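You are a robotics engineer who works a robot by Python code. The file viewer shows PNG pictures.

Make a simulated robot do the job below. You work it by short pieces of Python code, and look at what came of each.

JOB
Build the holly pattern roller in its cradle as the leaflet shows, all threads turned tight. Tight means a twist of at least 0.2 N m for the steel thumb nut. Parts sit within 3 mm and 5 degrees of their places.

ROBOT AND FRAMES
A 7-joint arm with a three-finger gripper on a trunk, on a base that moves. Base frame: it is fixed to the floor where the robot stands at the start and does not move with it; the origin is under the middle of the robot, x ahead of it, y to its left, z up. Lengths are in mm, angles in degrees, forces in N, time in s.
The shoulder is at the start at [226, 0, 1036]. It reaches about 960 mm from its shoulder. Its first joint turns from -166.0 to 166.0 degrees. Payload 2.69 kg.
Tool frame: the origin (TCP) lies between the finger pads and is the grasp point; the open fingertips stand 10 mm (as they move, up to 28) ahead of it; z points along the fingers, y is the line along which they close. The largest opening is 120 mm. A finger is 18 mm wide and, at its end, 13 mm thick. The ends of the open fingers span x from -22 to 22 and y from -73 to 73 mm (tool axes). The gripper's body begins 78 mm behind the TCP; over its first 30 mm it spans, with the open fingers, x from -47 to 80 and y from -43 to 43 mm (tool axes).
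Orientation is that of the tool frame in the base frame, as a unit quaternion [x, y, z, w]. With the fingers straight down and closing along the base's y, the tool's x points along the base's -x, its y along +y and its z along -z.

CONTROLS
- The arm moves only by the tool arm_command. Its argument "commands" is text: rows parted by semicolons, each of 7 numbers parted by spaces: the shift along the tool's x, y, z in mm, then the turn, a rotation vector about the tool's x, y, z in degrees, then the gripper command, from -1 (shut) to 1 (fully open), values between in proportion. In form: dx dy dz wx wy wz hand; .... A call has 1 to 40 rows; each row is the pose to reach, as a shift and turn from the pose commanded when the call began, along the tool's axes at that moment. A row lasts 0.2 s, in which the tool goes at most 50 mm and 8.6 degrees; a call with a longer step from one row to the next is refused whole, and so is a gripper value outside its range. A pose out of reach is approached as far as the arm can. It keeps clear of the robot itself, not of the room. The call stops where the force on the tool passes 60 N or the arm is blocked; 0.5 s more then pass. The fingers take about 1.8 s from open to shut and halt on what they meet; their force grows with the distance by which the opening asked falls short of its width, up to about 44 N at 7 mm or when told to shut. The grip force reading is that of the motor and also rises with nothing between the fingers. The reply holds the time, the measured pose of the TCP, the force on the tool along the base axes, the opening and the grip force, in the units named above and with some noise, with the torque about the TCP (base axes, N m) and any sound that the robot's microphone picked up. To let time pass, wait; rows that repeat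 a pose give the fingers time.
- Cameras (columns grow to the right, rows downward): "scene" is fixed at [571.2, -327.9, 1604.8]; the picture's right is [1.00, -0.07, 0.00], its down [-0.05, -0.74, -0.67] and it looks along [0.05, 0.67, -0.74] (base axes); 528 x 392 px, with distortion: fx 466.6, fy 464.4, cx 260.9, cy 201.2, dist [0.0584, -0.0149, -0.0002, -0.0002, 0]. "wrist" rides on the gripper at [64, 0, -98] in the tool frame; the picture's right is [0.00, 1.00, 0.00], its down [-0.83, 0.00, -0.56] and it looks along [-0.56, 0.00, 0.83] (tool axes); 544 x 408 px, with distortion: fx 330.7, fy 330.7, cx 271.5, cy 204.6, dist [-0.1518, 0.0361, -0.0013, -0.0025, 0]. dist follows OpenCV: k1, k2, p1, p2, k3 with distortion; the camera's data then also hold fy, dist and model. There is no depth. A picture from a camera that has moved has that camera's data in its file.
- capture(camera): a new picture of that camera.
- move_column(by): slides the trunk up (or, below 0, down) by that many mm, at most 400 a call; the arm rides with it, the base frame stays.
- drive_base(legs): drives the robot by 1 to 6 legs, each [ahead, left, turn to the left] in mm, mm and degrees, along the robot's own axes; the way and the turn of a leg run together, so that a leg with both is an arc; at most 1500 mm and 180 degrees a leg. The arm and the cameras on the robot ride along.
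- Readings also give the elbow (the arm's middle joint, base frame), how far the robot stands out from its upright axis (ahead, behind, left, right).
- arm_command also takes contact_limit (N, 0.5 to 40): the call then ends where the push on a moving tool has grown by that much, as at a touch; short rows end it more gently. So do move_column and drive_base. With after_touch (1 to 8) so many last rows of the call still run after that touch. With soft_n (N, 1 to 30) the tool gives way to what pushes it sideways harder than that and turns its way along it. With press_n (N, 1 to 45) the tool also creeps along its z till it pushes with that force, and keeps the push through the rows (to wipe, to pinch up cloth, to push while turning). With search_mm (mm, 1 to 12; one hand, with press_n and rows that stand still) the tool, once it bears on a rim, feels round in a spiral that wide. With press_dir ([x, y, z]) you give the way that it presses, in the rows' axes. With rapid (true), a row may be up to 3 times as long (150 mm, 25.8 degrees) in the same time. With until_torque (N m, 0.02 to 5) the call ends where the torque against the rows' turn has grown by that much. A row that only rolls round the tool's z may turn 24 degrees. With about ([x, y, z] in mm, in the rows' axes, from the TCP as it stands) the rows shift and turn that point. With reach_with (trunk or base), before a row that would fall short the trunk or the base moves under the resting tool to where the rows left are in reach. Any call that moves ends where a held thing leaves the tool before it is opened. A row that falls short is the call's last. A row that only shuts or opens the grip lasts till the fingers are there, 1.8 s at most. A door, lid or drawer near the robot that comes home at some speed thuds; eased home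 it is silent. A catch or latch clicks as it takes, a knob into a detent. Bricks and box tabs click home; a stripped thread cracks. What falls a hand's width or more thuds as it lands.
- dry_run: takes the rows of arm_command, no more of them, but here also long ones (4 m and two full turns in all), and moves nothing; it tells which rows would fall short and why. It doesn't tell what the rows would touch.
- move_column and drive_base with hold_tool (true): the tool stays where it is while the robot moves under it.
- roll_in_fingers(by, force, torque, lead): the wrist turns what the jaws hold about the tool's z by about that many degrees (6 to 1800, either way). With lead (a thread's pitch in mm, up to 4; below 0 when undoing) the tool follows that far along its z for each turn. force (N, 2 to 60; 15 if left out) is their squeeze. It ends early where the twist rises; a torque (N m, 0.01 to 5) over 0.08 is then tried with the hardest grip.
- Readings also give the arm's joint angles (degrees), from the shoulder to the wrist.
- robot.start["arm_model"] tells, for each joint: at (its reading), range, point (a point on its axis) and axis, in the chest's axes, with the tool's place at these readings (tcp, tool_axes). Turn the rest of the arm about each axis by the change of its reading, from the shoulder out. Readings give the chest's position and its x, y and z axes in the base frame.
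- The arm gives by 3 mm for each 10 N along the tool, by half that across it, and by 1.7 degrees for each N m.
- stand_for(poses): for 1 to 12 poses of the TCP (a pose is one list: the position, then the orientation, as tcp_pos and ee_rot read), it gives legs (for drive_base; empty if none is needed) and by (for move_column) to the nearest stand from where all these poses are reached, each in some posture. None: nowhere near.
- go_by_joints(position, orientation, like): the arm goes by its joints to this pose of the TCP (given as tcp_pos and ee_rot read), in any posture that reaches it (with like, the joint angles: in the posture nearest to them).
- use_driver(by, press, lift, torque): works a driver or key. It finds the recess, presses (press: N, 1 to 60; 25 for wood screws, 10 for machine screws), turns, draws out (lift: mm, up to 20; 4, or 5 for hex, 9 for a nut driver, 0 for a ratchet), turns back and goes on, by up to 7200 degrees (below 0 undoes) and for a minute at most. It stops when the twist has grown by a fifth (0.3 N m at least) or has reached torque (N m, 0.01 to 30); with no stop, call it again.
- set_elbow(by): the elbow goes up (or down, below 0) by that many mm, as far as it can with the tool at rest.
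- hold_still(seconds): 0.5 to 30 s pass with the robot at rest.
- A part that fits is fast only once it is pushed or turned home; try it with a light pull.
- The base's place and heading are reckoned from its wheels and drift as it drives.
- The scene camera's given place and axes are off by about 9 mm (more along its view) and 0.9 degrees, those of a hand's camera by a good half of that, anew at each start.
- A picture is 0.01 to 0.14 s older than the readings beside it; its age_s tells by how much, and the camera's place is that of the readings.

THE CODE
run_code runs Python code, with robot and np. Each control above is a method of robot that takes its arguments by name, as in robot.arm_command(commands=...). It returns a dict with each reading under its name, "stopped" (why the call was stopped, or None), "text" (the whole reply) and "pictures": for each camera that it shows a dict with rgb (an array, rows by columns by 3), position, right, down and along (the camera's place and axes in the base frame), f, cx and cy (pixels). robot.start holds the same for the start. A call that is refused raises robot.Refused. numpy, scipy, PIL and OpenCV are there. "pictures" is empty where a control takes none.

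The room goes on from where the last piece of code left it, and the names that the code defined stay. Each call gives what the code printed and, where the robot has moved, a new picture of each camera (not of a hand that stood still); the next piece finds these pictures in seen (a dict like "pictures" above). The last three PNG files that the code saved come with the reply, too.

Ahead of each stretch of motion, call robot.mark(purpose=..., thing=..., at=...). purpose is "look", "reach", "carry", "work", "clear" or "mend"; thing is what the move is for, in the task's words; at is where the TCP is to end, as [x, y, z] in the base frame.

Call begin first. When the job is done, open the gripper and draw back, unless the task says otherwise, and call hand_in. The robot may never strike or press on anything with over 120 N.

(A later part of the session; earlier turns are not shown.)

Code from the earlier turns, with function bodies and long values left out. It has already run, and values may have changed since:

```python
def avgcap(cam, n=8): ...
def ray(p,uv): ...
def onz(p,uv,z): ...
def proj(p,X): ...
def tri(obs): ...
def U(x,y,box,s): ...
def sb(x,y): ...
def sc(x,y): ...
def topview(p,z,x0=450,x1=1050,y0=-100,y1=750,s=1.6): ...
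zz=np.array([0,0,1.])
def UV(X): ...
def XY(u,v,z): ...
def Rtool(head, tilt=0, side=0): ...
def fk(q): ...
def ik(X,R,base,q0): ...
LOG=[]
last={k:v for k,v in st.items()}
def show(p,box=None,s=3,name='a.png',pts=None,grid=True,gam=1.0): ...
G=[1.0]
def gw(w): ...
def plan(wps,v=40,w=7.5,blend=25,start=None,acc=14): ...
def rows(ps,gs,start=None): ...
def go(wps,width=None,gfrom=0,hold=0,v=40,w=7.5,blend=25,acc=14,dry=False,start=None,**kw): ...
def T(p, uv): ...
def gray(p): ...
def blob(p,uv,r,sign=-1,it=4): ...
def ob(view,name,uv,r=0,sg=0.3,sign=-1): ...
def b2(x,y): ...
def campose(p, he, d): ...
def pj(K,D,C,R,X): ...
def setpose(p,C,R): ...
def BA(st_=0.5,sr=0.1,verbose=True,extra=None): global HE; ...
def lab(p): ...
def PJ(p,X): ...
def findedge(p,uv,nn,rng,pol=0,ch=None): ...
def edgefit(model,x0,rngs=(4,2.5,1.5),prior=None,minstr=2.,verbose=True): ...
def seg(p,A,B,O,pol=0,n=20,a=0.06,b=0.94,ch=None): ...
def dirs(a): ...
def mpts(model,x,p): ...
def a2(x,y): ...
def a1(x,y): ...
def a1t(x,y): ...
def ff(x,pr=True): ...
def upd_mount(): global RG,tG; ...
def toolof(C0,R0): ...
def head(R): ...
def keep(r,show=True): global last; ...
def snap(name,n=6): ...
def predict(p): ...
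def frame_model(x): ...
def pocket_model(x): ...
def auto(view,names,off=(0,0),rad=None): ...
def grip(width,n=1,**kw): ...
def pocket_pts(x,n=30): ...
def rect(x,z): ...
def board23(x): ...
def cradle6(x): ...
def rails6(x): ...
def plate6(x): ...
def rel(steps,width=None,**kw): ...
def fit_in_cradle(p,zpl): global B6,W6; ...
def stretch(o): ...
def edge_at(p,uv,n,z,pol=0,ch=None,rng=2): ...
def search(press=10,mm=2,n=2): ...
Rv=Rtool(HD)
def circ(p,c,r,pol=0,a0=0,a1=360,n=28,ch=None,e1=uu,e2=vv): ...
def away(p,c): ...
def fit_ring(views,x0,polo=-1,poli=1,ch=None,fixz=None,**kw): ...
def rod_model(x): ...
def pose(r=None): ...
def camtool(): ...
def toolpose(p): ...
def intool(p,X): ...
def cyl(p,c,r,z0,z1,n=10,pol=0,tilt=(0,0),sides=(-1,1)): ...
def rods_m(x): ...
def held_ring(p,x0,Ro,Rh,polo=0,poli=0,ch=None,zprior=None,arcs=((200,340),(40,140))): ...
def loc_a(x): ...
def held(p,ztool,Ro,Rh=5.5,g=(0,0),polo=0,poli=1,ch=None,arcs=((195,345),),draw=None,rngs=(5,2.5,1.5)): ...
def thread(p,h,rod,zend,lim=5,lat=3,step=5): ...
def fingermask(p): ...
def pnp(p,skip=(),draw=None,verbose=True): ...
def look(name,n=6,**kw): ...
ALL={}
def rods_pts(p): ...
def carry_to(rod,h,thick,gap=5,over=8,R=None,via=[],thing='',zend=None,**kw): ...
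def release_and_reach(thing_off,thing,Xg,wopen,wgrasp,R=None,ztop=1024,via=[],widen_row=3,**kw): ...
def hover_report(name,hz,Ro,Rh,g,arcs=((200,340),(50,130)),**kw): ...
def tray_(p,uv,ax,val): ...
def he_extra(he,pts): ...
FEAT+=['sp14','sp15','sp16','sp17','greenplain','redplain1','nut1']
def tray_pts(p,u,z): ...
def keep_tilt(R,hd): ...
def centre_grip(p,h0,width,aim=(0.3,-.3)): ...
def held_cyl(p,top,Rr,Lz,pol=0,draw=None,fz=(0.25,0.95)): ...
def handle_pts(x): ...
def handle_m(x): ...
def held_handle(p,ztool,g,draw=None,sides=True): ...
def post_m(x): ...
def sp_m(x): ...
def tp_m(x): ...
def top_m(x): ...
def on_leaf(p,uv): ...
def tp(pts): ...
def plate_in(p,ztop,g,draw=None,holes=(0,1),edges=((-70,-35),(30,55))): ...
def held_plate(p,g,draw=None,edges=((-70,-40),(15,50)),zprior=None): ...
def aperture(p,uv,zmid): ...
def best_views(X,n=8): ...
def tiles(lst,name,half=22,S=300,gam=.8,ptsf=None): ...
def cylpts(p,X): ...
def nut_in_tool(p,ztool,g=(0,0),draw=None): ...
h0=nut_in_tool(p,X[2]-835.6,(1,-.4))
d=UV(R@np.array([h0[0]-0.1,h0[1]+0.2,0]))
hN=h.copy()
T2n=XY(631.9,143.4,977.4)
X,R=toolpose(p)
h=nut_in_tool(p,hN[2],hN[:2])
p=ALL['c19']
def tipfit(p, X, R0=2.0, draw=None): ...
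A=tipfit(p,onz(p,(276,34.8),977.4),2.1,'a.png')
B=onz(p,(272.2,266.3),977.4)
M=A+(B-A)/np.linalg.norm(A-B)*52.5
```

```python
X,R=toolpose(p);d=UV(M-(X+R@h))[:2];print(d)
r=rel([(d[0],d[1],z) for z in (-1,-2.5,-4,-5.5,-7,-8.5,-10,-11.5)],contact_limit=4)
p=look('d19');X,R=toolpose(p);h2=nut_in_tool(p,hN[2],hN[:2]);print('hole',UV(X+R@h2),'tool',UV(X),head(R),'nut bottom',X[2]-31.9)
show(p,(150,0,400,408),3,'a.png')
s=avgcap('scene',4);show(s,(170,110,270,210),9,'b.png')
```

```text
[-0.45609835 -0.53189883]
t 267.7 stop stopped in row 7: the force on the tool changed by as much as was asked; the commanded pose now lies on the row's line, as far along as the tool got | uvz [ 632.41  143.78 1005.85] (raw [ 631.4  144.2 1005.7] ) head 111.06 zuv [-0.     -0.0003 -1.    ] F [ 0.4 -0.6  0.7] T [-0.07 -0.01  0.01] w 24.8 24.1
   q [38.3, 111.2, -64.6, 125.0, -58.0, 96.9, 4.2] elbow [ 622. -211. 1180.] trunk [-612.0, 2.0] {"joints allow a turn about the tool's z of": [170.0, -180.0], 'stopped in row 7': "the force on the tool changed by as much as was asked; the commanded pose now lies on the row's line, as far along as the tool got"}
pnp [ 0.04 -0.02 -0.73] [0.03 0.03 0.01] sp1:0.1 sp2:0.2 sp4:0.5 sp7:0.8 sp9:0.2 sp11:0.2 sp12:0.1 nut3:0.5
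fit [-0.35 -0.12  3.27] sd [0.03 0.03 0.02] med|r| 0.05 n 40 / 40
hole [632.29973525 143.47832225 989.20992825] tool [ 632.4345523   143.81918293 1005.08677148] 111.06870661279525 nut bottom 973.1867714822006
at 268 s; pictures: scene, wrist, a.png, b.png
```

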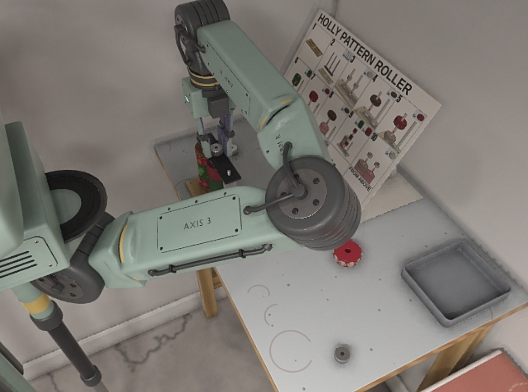

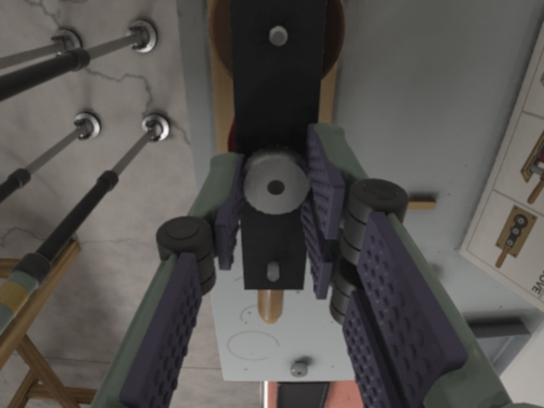

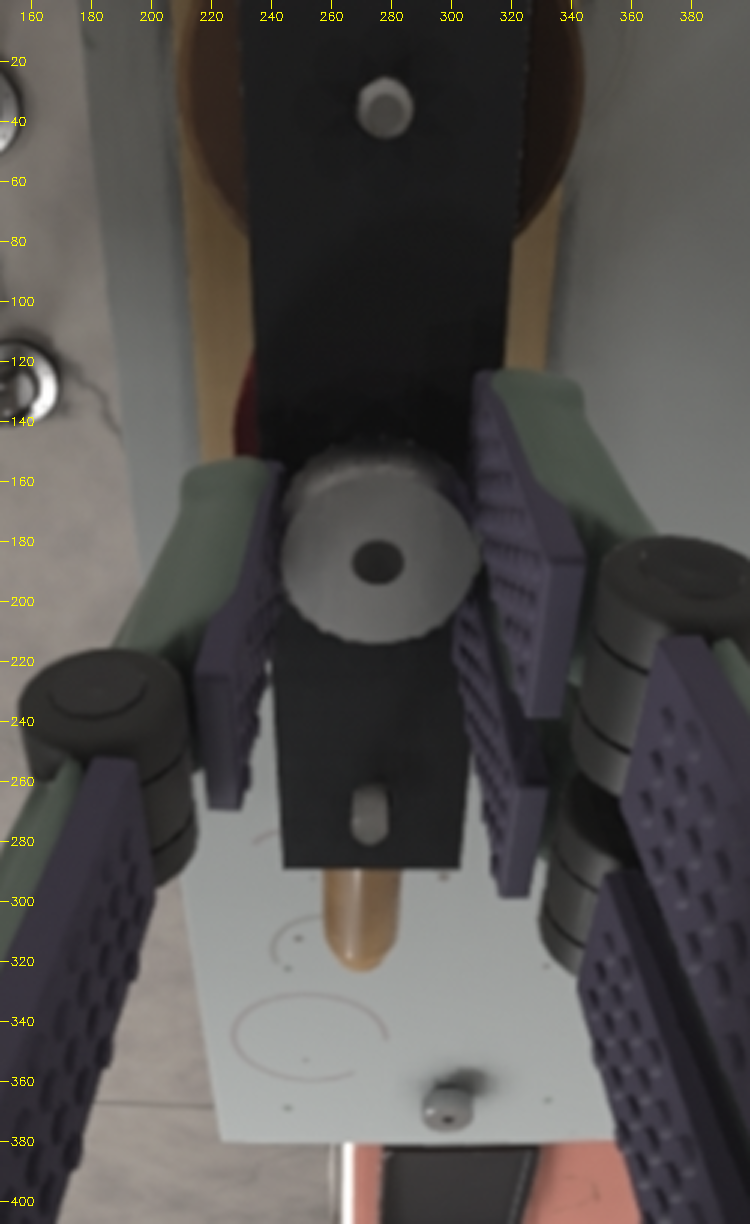

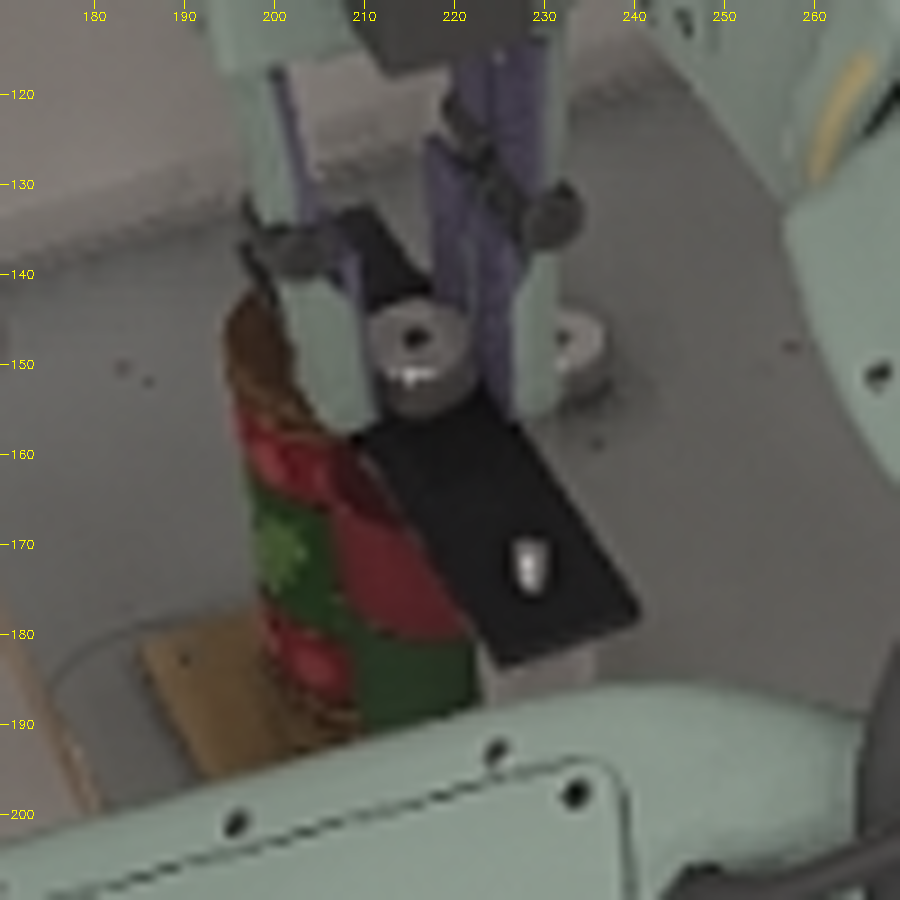

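```python
X,R=pose()
robot.mark(purpose='work',thing='steel thumb nut',at=[X[0],X[1],999.7])
r=keep(robot.roll_in_fingers(by=720,force=15,torque=0.32,lead=1.0));print(r['text'])
G[0]=gw(r['grip_width'])
p=look('e19');X,R=toolpose(p);print(UV(X),head(R))
show(p,(130,0,420,330),3,'a.png')
s=avgcap('scene',4);show(s,(170,110,270,210),9,'b.png')
```

```text
t 313.3 stop None | uvz [ 632.08  144.53 1003.35] (raw [ 632.5  144.8 1003. ] ) head 110.54 zuv [-0.0072 -0.0039 -1.    ] F [-0.1  0.1  0. ] T [-0.01  0.03 -0.01] w 37.6 0.1
   q [31.8, 99.4, -60.0, 125.0, -63.5, 108.2, 11.4] elbow [ 661. -192. 1113.] trunk [-612.0, 2.0] {'fingers rolled': 720.0, 'strokes': 6}
time: 313.3
tcp_pos: [532.2, 371.2, 1003.0]
ee_rot: [0.57, 0.822, -0.004, -0.001]
wrist_force: [-0.5, 0.4, 0.1]
mean force: [-0.1, 0.08, 0.01]
ft_torque: [-0.02, 0.02, -0.01]
grip_width: 37.6
grasp_force: 0.1
joint angles: [31.8, 99.4, -60.0, 125.0, -63.5, 108.2, 11.4]
elbow: [684.9, 69.3, 1113.2]
trunk travel left (down, up): [-612.0, 2.0]
robot x, y, heading: [122.5, 14.6, 21.9]
stands out: [610.0, 306.0, 306.0, 306.0]
chest position: [238.8, 63.2, 1035.6]
chest axes: [[0.9288, 0.3707, 0.0], [-0.3707, 0.9288, 0.0], [0.0, 0.0, 1.0]]
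fingers rolled: 720.0
strokes: 6
pnp [-0.03 -0.06  0.14] [ 0.02 -0.01 -0.02] sp1:0.0 sp2:0.1 sp4:0.0 sp6:1.1 sp9:0.2 sp11:0.1 sp12:0.2 nut3:0.7
[ 632.05463081  144.49846776 1003.47253399] 110.51357042707004
at 313 s; pictures: scene, wrist, a.png, b.png
```

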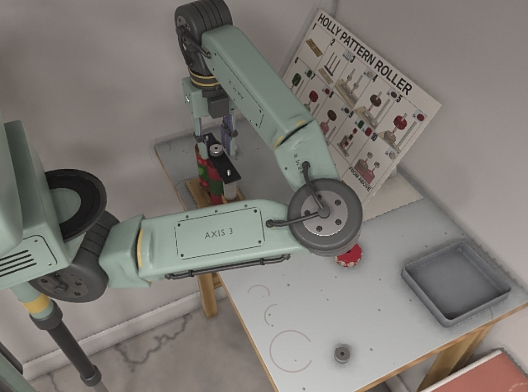

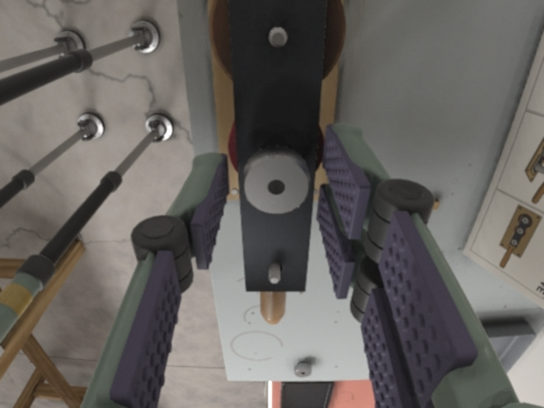

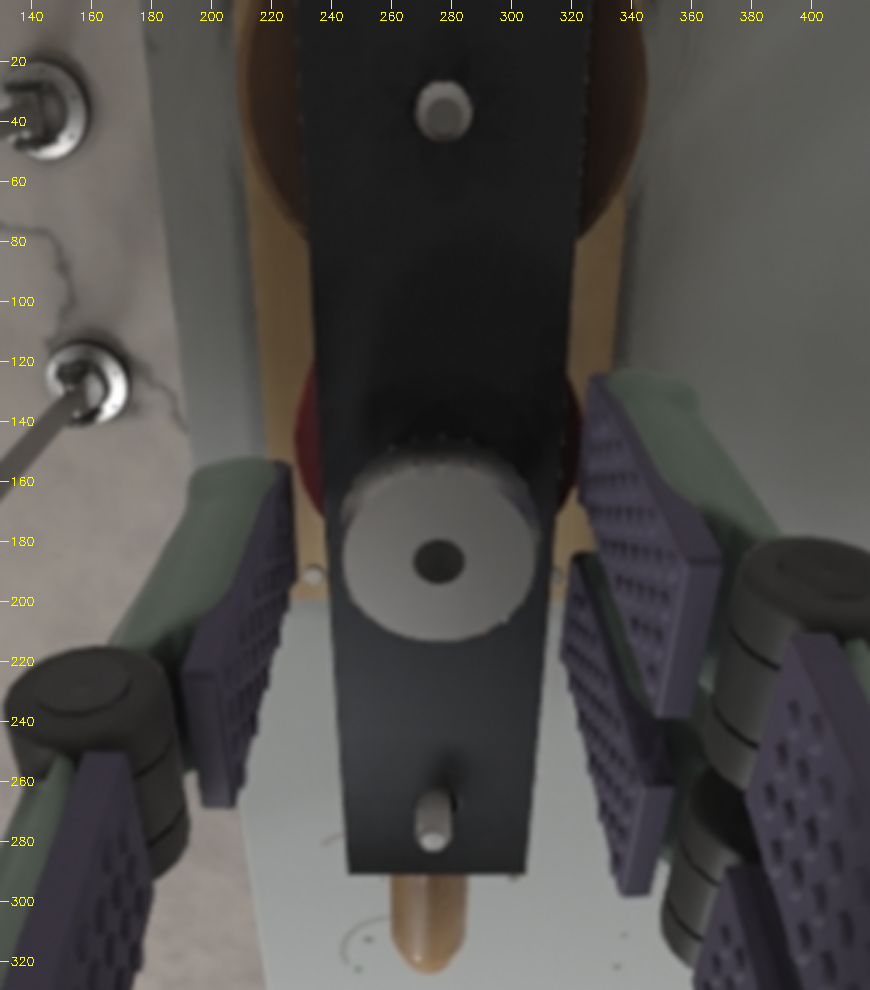

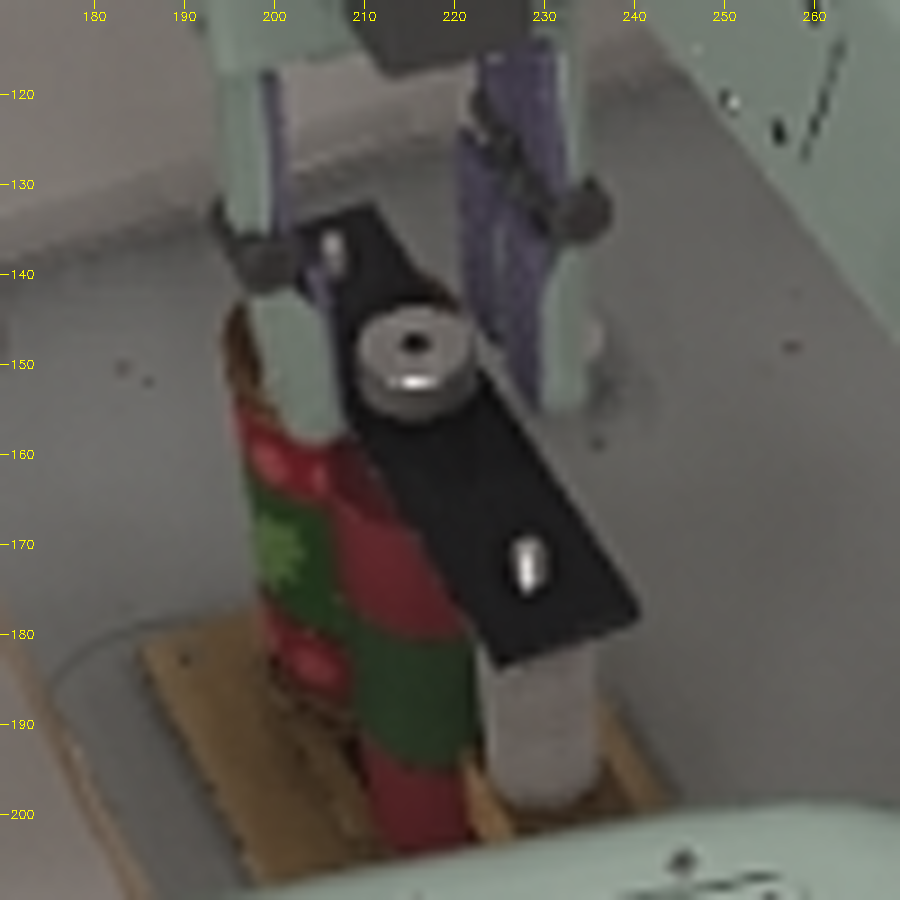

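```python
def nut_z(k,draw=None):
    p=ALL[k];X,R=toolpose(p)
    # tips -> rod 2 axis in this picture's frame
    g1=PJ(p,XY(632.5,195.6,977.4)[None])[0]
    c1,_=blob(p,g1,10,sign=1,it=8)
    A=tipfit(p,onz(p,c1+[0,1],977.4),1.95)
    h=nut_in_tool(p,15.9,(-.3,-.1));uv=PJ(p,(X+R@h)[None])[0]
    zs=np.arange(980,992,.05);dd=[np.linalg.norm((onz(p,uv,z)-A)[:2]) for z in zs]
    z=np.interp(52.5,dd[::-1],zs[::-1])
    e1=-R[:,1];e2=R[:,0]
    def m(x): return [circ(p,X+R@np.array([x[0],x[1],15.9]),x[2],-1,200,340,n=50,e1=e1,e2=e2)]
    x=edgefit(m,[*h[:2],12.7],rngs=(3,2,1.5),prior=lambda x:[(x[0]-h[0])/.02,(x[1]-h[1])/.02])
    print(k,'tool z %.2f'%X[2],'nut top by rod1 distance %.2f'%z,'A',UV(A).round(2),'Rout',x[2].round(3))
for k in ['c19','d19','e19']: nut_z(k)
```

```text
fit [632.24 195.49   1.94] sd [0.03 0.03 0.02] med|r| 0.07 n 30 / 30
fit [-0.39 -0.11  3.26] sd [0.03 0.03 0.02] med|r| 0.04 n 40 / 40
fit [-0.39 -0.24 12.5 ] sd [0.02 0.05 0.03] med|r| 0.16 n 52 / 50
c19 tool z 1012.36 nut top by rod1 distance 991.95 A [632.24 195.49 977.4 ] Rout 12.505
fit [632.99 195.61   1.96] sd [0.03 0.03 0.02] med|r| 0.04 n 26 / 30
fit [-0.37 -0.13  3.27] sd [0.03 0.03 0.02] med|r| 0.05 n 40 / 40
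fit [-0.37 -0.23 12.5 ] sd [0.02 0.05 0.03] med|r| 0.18 n 52 / 50
d19 tool z 1005.08 nut top by rod1 distance 988.59 A [632.99 195.61 977.4 ] Rout 12.504
fit [632.75 195.93   1.95] sd [0.03 0.03 0.02] med|r| 0.11 n 29 / 30
fit [-0.24 -0.01  3.24] sd [0.03 0.03 0.02] med|r| 0.03 n 40 / 40
fit [ 0.02  0.   12.56] sd [0.13 0.02 0.1 ] med|r| 0.10 n 52 / 50
e19 tool z 1003.47 nut top by rod1 distance 986.27 A [632.75 195.93 977.4 ] Rout 12.564
at 313 s; pictures: none, as the robot has not moved
```

```python
r=keep(robot.roll_in_fingers(by=1800,force=15,torque=0.32,lead=1.0));print(r['text'])
G[0]=gw(r['grip_width'])
p=look('f19');X,R=toolpose(p);print(UV(X),head(R))
show(p,(130,0,420,330),3,'a.png')
s=avgcap('scene',4);show(s,(170,110,270,210),9,'b.png')
```

```text
t 366.6 stop the twist at the wrist rose to the torque asked for | uvz [ 632.08  144.45 1002.28] (raw [ 632.6  144.5 1001.4] ) head 141.41 zuv [-0.0046 -0.0121 -0.9999] F [-0.   0.1  0.1] T [-0.02 -0.    0.02] w 37.6 0.1
   q [28.2, 94.0, -57.3, 125.0, -65.9, 114.3, -16.4] elbow [ 674. -176. 1083.] trunk [-613.0, 0.0] {'fingers rolled': 743.0, 'strokes': 7}
time: 366.6
tcp_pos: [532.4, 371.0, 1001.4]
ee_rot: [0.33, 0.944, -0.005, 0.002]
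wrist_force: [-0.4, 1.1, -0.3]
mean force: [-0.06, 0.08, 0.07]
ft_torque: [-0.02, -0.01, 0.02]
grip_width: 37.6
grasp_force: 0.1
joint angles: [28.2, 94.0, -57.3, 125.0, -65.9, 114.3, -16.4]
elbow: [691.1, 89.8, 1082.6]
trunk travel left (down, up): [-613.0, 0.0]
robot x, y, heading: [122.5, 14.6, 21.9]
stands out: [622.0, 306.0, 306.0, 306.0]
chest position: [238.8, 63.2, 1035.6]
chest axes: [[0.9288, 0.3707, 0.0], [-0.3707, 0.9288, 0.0], [0.0, 0.0, 1.0]]
fingers rolled: 743.0
strokes: 7
stopped: the twist at the wrist rose to the torque asked for
pnp [-0.32  0.08  0.2 ] [0.01 0.02 0.  ] scr1:1.0 sp1:0.0 sp2:0.1 sp4:0.1 sp5:0.1 sp8:0.2 sp10:1.0 sp13:0.1 redstar:0.5 sp17:0.1
[ 631.74261256  144.56623402 1002.4554747 ] 141.41610935540618
at 367 s; pictures: scene, wrist, a.png, b.png
```

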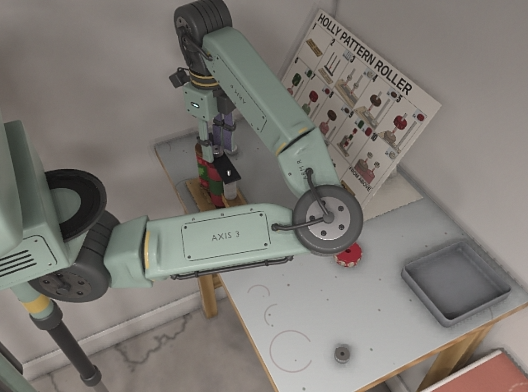

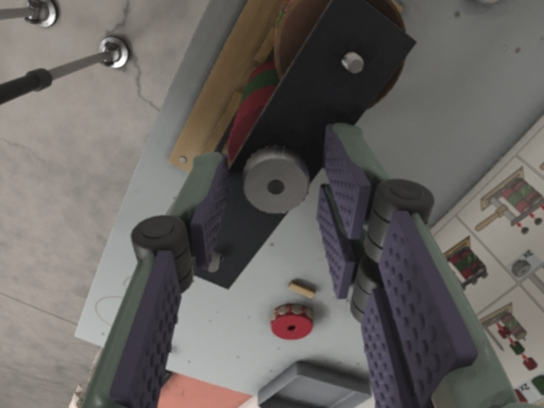

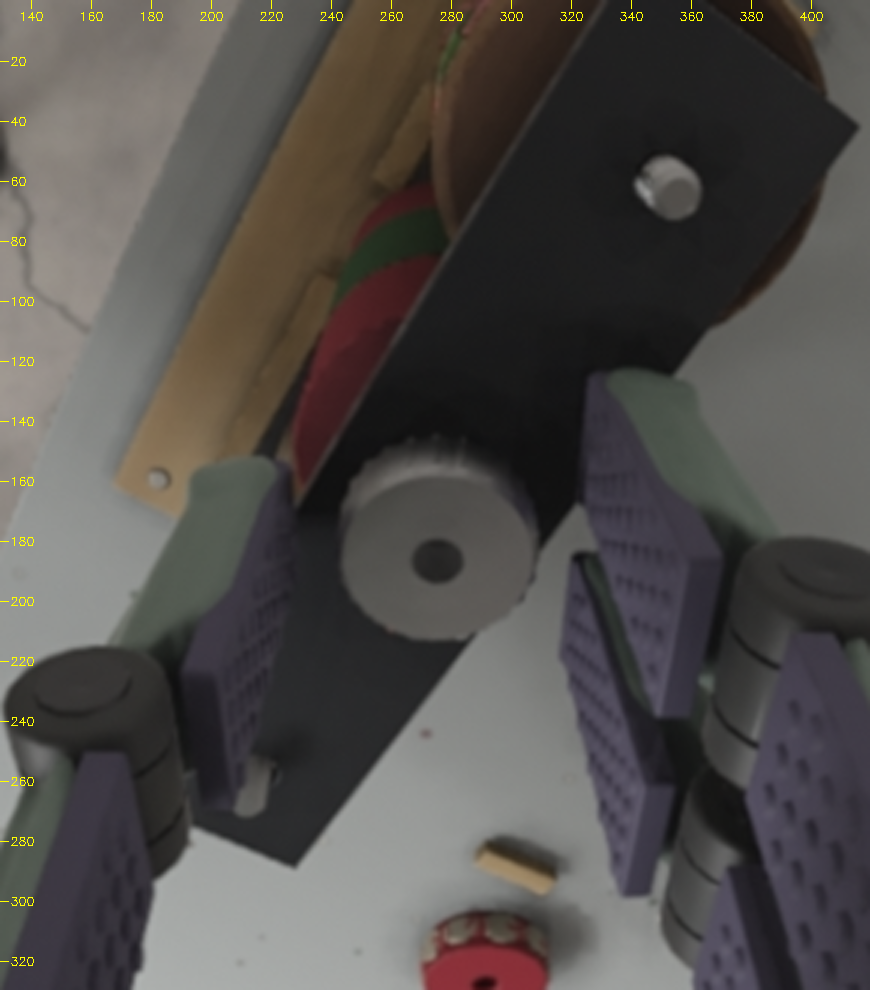

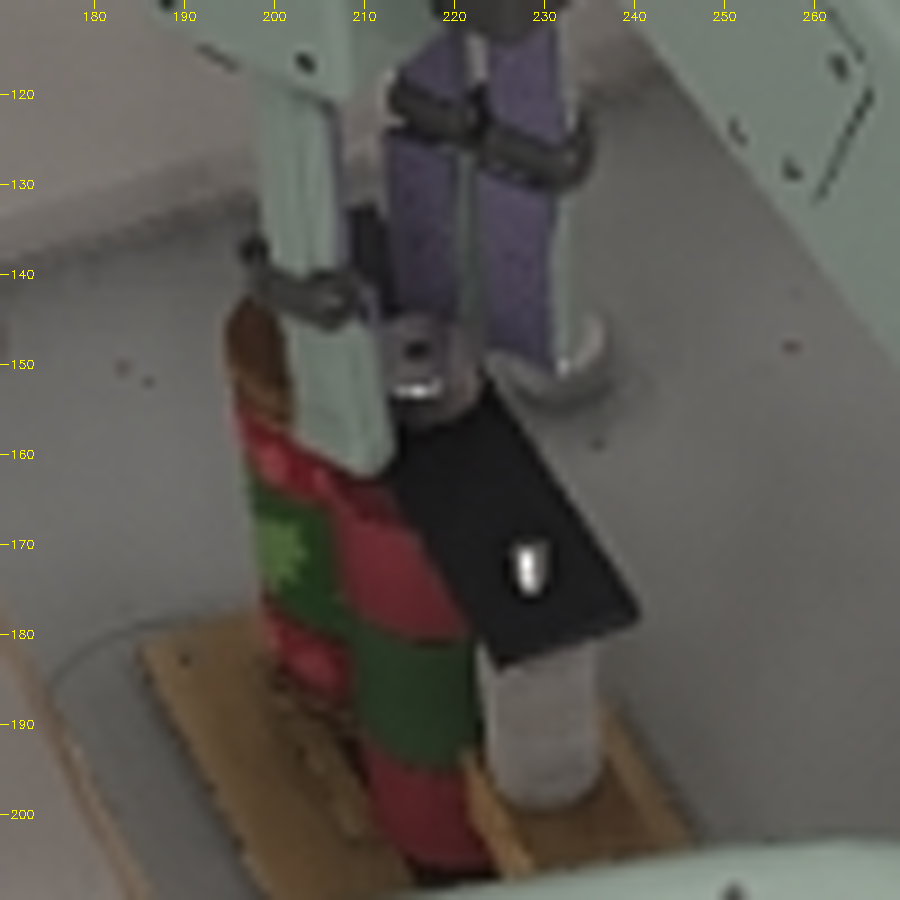

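```python
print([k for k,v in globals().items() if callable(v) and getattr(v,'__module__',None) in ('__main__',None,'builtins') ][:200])
print(robot.start['arm_model'])
for l in LOG[-45:]:
    print(l['time'],UV(l['tcp_pos']).round(0),'elbow',UV(l['elbow']).round(0),l['joint angles'])
```

```text
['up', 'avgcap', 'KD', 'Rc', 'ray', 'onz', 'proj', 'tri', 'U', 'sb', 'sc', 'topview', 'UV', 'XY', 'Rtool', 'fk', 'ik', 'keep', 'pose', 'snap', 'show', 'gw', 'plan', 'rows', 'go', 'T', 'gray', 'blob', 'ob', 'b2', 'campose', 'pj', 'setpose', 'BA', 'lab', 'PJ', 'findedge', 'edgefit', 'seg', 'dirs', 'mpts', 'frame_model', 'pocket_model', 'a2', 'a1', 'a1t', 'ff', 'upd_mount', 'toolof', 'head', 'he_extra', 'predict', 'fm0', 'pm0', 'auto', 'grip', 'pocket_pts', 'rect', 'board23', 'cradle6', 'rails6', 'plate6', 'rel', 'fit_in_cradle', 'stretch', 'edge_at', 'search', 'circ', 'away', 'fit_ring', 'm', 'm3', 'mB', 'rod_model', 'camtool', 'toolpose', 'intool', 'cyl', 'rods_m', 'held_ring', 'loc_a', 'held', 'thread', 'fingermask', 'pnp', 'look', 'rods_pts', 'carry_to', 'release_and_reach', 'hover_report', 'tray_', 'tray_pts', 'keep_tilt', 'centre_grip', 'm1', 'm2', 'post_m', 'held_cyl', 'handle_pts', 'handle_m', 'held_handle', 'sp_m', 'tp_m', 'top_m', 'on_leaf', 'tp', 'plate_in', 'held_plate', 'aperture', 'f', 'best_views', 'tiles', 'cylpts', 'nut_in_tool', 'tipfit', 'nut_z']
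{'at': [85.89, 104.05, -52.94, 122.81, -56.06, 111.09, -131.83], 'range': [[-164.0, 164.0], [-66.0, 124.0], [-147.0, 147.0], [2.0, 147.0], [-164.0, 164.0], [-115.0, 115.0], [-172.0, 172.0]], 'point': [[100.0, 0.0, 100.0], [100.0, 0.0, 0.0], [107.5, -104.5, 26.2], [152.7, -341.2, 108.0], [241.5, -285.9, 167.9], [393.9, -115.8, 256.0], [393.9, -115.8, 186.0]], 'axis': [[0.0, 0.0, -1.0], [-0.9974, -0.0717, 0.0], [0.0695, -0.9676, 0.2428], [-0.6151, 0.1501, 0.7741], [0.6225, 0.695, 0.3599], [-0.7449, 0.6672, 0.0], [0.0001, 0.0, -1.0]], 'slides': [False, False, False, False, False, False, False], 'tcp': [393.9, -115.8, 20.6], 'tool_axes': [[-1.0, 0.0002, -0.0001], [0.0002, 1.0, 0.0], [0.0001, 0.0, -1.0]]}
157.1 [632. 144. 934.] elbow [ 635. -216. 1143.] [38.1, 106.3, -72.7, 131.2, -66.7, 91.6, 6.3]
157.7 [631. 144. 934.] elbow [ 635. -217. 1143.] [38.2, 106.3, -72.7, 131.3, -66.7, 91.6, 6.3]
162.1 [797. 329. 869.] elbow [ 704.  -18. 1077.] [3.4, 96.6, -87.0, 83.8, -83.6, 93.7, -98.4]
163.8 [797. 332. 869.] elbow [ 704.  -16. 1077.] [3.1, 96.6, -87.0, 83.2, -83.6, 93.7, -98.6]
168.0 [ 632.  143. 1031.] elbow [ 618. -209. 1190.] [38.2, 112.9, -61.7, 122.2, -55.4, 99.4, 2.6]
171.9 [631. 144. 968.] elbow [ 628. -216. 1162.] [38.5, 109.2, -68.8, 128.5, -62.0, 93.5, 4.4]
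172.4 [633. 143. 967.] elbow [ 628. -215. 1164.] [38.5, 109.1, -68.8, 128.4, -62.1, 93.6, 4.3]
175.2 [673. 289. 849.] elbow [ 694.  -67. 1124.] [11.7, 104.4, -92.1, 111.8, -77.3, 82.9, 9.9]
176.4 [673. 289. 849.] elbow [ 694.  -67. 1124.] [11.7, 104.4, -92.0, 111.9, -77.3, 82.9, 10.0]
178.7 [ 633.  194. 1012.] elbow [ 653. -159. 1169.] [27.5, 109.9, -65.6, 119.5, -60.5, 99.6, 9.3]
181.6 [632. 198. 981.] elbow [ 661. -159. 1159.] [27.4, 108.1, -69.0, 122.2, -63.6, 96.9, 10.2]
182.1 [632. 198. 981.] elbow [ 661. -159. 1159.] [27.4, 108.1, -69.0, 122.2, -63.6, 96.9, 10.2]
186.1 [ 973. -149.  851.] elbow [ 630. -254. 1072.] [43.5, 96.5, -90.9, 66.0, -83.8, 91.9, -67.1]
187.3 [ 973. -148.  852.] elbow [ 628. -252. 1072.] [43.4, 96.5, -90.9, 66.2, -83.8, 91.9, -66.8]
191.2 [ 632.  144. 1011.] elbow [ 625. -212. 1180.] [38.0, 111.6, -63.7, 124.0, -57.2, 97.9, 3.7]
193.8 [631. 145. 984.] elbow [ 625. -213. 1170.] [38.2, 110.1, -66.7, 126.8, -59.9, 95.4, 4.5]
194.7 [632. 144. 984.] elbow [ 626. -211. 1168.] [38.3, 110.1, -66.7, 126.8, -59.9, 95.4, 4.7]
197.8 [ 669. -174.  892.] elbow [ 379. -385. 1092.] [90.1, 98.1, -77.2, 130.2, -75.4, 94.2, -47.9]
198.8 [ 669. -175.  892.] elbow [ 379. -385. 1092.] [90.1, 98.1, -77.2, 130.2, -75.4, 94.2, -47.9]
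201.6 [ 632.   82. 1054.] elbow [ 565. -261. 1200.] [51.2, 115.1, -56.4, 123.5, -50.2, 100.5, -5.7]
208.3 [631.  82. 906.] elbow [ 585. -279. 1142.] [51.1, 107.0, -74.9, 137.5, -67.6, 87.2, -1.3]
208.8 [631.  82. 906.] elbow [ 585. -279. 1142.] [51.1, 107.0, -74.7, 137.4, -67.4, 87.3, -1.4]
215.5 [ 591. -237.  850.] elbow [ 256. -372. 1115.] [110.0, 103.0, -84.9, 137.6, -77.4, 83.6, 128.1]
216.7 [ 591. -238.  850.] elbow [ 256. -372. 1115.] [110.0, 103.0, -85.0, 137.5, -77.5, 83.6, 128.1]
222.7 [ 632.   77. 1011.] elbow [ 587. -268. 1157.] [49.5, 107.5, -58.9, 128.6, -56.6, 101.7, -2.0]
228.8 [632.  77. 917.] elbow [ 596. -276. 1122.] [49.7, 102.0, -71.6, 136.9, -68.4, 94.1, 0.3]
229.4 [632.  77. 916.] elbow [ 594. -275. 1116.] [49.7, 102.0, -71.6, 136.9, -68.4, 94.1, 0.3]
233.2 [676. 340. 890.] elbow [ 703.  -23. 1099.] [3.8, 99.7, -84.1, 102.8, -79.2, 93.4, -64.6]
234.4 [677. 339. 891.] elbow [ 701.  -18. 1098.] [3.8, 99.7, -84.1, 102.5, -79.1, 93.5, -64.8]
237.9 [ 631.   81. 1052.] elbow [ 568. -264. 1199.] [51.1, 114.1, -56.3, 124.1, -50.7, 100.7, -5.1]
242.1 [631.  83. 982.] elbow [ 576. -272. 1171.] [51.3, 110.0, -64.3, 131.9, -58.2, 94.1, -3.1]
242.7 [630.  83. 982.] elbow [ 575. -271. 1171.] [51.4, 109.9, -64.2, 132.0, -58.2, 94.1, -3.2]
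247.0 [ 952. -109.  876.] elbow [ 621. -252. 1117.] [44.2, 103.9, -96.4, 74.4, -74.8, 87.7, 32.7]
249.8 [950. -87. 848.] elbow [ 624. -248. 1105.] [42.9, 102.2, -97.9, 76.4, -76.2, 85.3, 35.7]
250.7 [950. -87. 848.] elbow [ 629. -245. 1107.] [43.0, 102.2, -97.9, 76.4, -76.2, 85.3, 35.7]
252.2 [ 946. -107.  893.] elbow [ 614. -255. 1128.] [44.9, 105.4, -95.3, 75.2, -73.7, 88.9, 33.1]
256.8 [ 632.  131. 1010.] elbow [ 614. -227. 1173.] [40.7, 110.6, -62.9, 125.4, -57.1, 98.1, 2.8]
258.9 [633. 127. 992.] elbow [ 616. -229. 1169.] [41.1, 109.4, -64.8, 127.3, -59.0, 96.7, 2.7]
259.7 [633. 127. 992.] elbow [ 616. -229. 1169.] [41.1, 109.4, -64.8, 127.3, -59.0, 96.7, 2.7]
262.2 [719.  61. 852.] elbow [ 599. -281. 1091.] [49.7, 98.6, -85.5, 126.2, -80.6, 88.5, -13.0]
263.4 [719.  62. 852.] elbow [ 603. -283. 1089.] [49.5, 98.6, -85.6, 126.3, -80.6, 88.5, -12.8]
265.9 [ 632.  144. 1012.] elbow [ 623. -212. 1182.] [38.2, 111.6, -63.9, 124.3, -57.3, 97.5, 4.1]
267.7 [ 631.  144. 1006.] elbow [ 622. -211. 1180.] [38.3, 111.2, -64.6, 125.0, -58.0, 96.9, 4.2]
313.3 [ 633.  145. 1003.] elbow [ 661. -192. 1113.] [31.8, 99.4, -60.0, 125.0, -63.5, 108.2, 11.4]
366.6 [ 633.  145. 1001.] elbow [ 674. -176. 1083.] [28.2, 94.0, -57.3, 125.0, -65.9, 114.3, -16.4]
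at 367 s; pictures: none, as the robot has not moved
```

```python
# plate top height and nut top from two headings
pe,pf,pc,pd=ALL['e19'],ALL['f19'],ALL['c19'],ALL['d19']
show(pf,(170,0,430,310),4,'a.png',gam=.6)
```

```text
at 367 s; pictures: a.png
```

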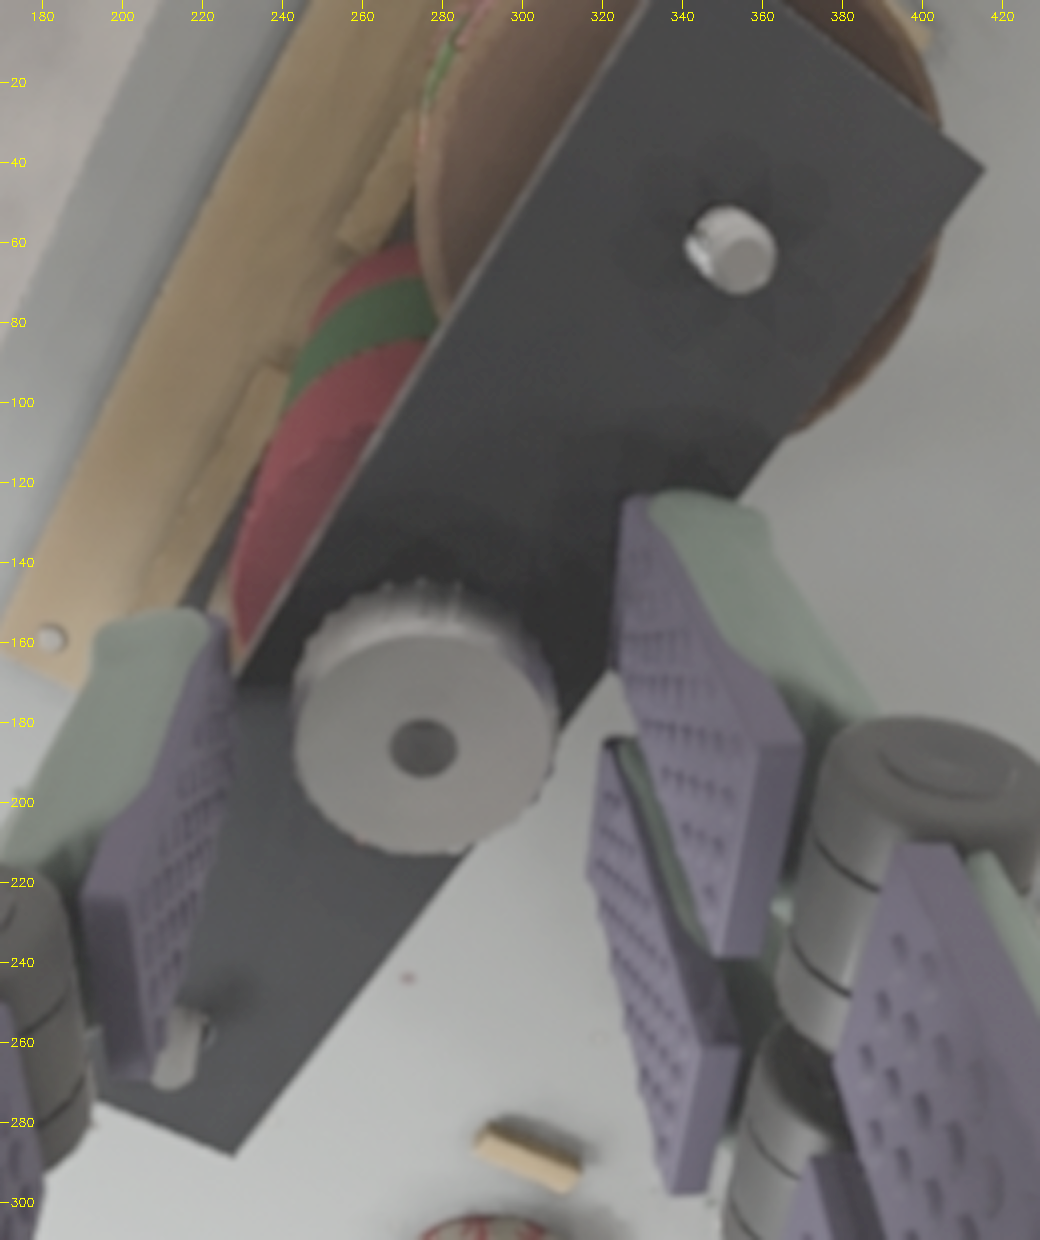

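```python
p=pf
# plate corners (top face): far corner at rod-1 end (+u side), corner at post end (+u side)
c1=np.array([415.7,41.8]);c2=np.array([227.8,289.0])
for z in (966,967,968,969,970):
    A,B=onz(p,c1,z),onz(p,c2,z);print(z,UV(A).round(1),UV(B).round(1),'len',np.linalg.norm(A-B).round(2))
hN_f=nut_in_tool(p,16,(-.3,-.1));X,R=toolpose(p);uvh=PJ(p,(X+R@hN_f)[None])[0]
A1=tipfit(p,onz(p,(355,66),977.4),1.95);print('rod1',UV(A1))
for z in (983,984,985,986,987):
    Hh=onz(p,uvh,z);print(z,UV(Hh).round(2),np.linalg.norm((Hh-A1)[:2]).round(2))
base=(122.5,14.6,21.9)
def simq(q,ps):
    o=[]
    for P,R in ps:
        q,e,pts=ik(P,R,base,np.array(q,float));o.append((q,pts))
    return o
# validate on an earlier move
q0=[38.5,109.1,-68.8,128.4,-62.1,93.6,4.3]
ps=plan([(XY(633,143,1024),Rv),(XY(673,289,1000),Rv),(XY(673,289,849),Rv)],20,4,25,(XY(633,143,967),Rv),14)
o=simq(q0,ps);print(o[-1][0].round(1),UV(o[-1][1][3]).round(0),'actual [11.7,104.4,-92.1,111.8,-77.3,82.9,9.9] 694,-67,1124')
R141=Rtool(141.4)
X,R0=pose()
ps=plan([(np.r_[X[:2],1030],R0),(XY(724.8,294,1010),R141),(XY(724.8,294,851),R141)],20,4,25,None,14)
o=simq(last['joint angles'],ps)
for (q,pts),(P,_) in list(zip(o,ps))[::2]+[(o[-1],ps[-1])]: print(UV(P).round(0),q.round(0),'elbow',UV(pts[3]).round(0),'p4',UV(pts[4]).round(0),'wrist',UV(pts[5]).round(0))
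```

```text
966 [650.6 214.5 966. ] [649.2  61.1 966. ] len 153.46
967 [650.2 214.4 967. ] [648.8  62.1 967. ] len 152.28
968 [649.8 214.3 968. ] [648.4  63.2 968. ] len 151.09
969 [649.4 214.2 969. ] [648.   64.3 969. ] len 149.91
970 [649.  214.1 970. ] [647.6  65.4 970. ] len 148.72
fit [-0.24 -0.2   3.24] sd [0.03 0.03 0.02] med|r| 0.05 n 40 / 40
fit [633.45 195.32   2.34] sd [0.05 0.06 0.03] med|r| 0.16 n 23 / 30
rod1 [633.44896345 195.32429298 977.4       ]
983 [632.65 142.32 983.  ] 53.01
984 [632.35 142.83 984.  ] 52.51
985 [632.05 143.33 985.  ] 52.01
986 [631.75 143.84 986.  ] 51.51
987 [631.45 144.35 987.  ] 51.02
[ 11.7 104.9 -92.8 111.7 -77.1  82.1   9.3] [ 692.  -70. 1126.] actual [11.7,104.4,-92.1,111.8,-77.3,82.9,9.9] 694,-67,1124
[ 633.  145. 1015.] [ 28.  95. -56. 123. -65. 115. -16.] elbow [ 673. -173. 1088.] p4 [ 683.  -69. 1149.] wrist [ 634.  148. 1251.]
[ 646.  166. 1027.] [ 25.  98. -57. 119. -66. 115. -18.] elbow [ 678. -154. 1102.] p4 [ 690.  -50. 1162.] wrist [ 646.  169. 1262.]
[ 666.  200. 1023.] [ 20.  98. -60. 113. -69. 114. -20.] elbow [ 687. -125. 1104.] p4 [ 703.  -21. 1161.] wrist [ 667.  201. 1258.]
[ 687.  233. 1018.] [ 15.  99. -63. 107. -73. 113. -22.] elbow [ 693.  -96. 1106.] p4 [ 714.    9. 1160.] wrist [ 687.  234. 1254.]
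[ 708.  266. 1014.] [ 11.  99. -66. 100. -76. 112. -25.] elbow [ 697.  -66. 1108.] p4 [ 724.   40. 1159.] wrist [ 708.  267. 1249.]
[ 724.  292. 1001.] [  7.  99. -68.  95. -78. 110. -28.] elbow [ 699.  -44. 1104.] p4 [ 730.   63. 1151.] wrist [ 724.  292. 1237.]
[725. 294. 964.] [  8.  96. -71.  98. -81. 108. -27.] elbow [ 702.  -48. 1084.] p4 [ 733.   61. 1124.] wrist [ 725.  294. 1199.]
[725. 294. 924.] [  9.  93. -74. 100. -84. 105. -27.] elbow [ 704.  -54. 1063.] p4 [ 735.   58. 1096.] wrist [ 725.  294. 1160.]
[725. 294. 885.] [  9.  90. -78. 102. -88. 102. -27.] elbow [ 705.  -59. 1042.] p4 [ 735.   55. 1068.] wrist [ 725.  294. 1120.]
[725. 294. 851.] [ 10.  87. -80. 103. -90. 100. -27.] elbow [ 704.  -62. 1025.] p4 [ 735.   53. 1044.] wrist [ 725.  294. 1086.]
[725. 294. 851.] [ 10.  87. -80. 103. -90. 100. -27.] elbow [ 704.  -62. 1025.] p4 [ 735.   53. 1044.] wrist [ 725.  294. 1086.]
at 367 s; pictures: none, as the robot has not moved
```

```python
FEAT=[n for n in FEAT if n!='nut1'] if isinstance(FEAT,list) else FEAT
if not isinstance(FEAT,list): print(type(FEAT))
N1=XY(724.8,294.05,835.6)
Xg=XY(724.8,294.05,851.3);X,R0=pose()
wps=[(np.r_[X[:2],1034],R0),(XY(724.8,294.05,1005),R141),(Xg,R141)]
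ps=go(wps,width=44,gfrom=3,v=44,acc=12,blend=30,dry=True)
for P,R in ps: print(UV(P).round(1),round(head(R),1))
```

```text
11 every row is in reach
[ 632.4  145.  1013.5] 141.4
[ 636.4  151.5 1028.5] 141.4
[ 653.   178.2 1027.4] 141.4
[ 675.9  215.1 1020.3] 141.4
[ 698.7  252.  1013.2] 141.4
[ 719.8  286.  1003.2] 141.4
[724.8 294.  967.2] 141.4
[724.8 294.  923.3] 141.4
[724.8 294.  887.3] 141.4
[724.8 294.  863.3] 141.4
[724.8 294.  851.3] 141.4
at 367 s; pictures: scene, wrist
```

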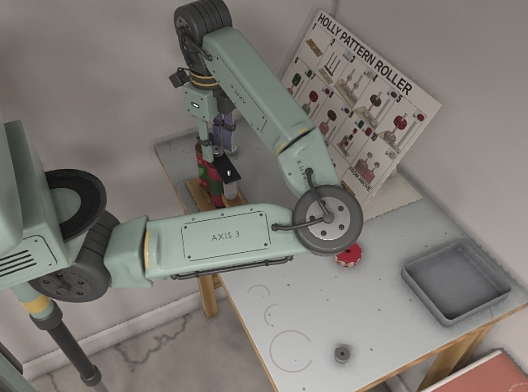

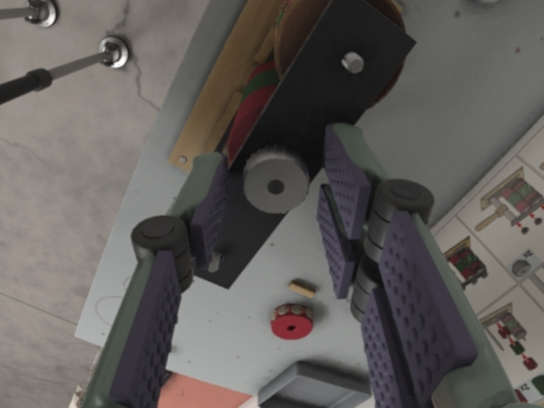

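```python
X,R0=pose();Xg=XY(724.8,294.05,852)
robot.mark(purpose='reach',thing='steel thumb nut',at=Xg.tolist())
r=go([(np.r_[X[:2],1036],R0),(XY(724.8,294.05,1005),R141),(Xg,R141)],width=44,gfrom=3,v=44,acc=12,blend=28)
p=look('a20');X,R=toolpose(p);g=intool(p,N1);print(UV(X),g)
h0=nut_in_tool(p,g[2],g[:2],'a.png');print(h0,UV(X+R@h0))
```

```text
t 369.5 stop None | uvz [723.9  293.01 851.75] (raw [724.9 292.9 851.8] ) head 141.34 zuv [-0.0022  0.0013 -1.    ] F [-0.6  0.3  0.6] T [ 0.    0.03 -0.01] w 43.8 0.2
   q [11.2, 96.6, -87.7, 103.1, -82.9, 90.7, -27.4] elbow [ 703.  -67. 1080.] trunk [-613.0, 0.0] {"joints allow a turn about the tool's z of": [210.0, -140.0]}
pnp [ 0.58  0.32 -0.28] [ 0.02 -0.02 -0.01] scr2:0.1 sp13:0.2 sp14:0.2
[724.52031443 293.33935566 851.4725419 ] [ 0.44819259  0.60369397 15.87310627]
fit [0.33 0.64 3.3 ] sd [0.03 0.03 0.02] med|r| 0.06 n 40 / 40
[ 0.33325813  0.64430764 15.87310627] [724.8917102  293.96969707 835.59972139]
at 369 s; pictures: scene, wrist, a.png
```

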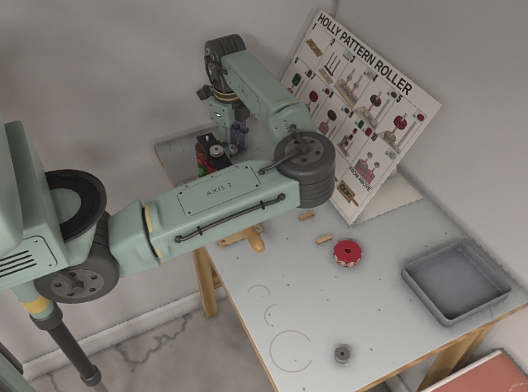

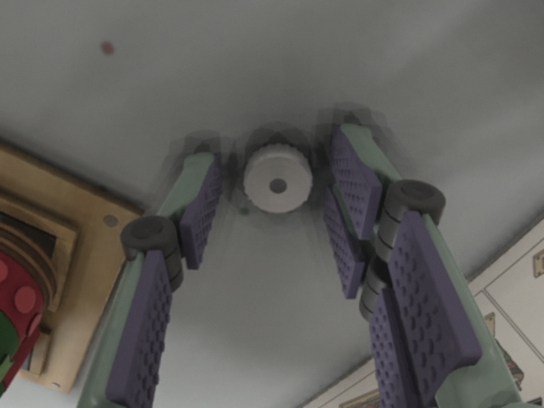

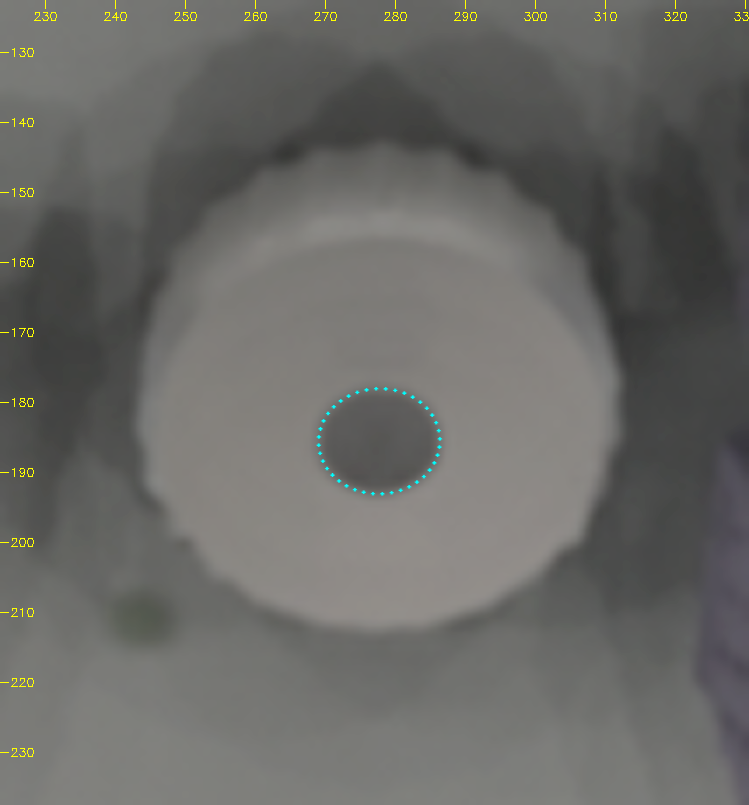

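```python
r=grip(20)
p=look('b20');X,R=toolpose(p);print(UV(X));hN=nut_in_tool(p,X[2]-835.6,(0,0),'a.png');print(hN)
Xh=XY(632.7,195.7,977.4)+zz*20-R141@hN
X,R0=pose()
ps=go([(np.r_[X[:2],Xh[2]+9],R0),(np.r_[Xh[:2],Xh[2]+9],R141),(Xh,R141)],v=42,acc=12,blend=26,dry=True)
for P,R in ps: print(UV(P).round(1),round(head(R),1))
```

```text
t 370.8 stop None | uvz [724.18 293.39 851.74] (raw [725.2 293.3 851.8] ) head 141.34 zuv [-0.0021  0.0014 -1.    ] F [ 0.2 -0.   0.1] T [-0.02  0.01  0.02] w 25.3 25.4
   q [11.2, 96.6, -87.7, 103.0, -82.9, 90.7, -27.4] elbow [ 703.  -67. 1080.] trunk [-613.0, 0.0] {"joints allow a turn about the tool's z of": [210.0, -140.0]}
pnp [ 0.57  0.36 -0.32] [ 0.01 -0.02 -0.02] scr2:0.3 sp14:0.1
[724.76122219 293.74711133 851.42958318]
fit [ 0.41 -0.02  3.29] sd [0.03 0.03 0.02] med|r| 0.04 n 40 / 40
[ 0.41094634 -0.01892082 15.82958318]
11 every row is in reach
[724.2 293.4 862.4] 141.3
[724.2 293.4 883.6] 141.3
[724.2 293.4 915.5] 141.3
[724.2 293.4 952.7] 141.3
[724.2 293.4 989.8] 141.3
[ 718.8  287.6 1019.1] 141.3
[ 695.6  262.6 1022.2] 141.4
[ 670.2  235.4 1022.2] 141.4
[ 648.6  212.2 1022. ] 141.4
[ 636.8  199.5 1018.2] 141.4
[ 632.9  195.4 1013.2] 141.4
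at 371 s; pictures: scene, wrist, a.png
```

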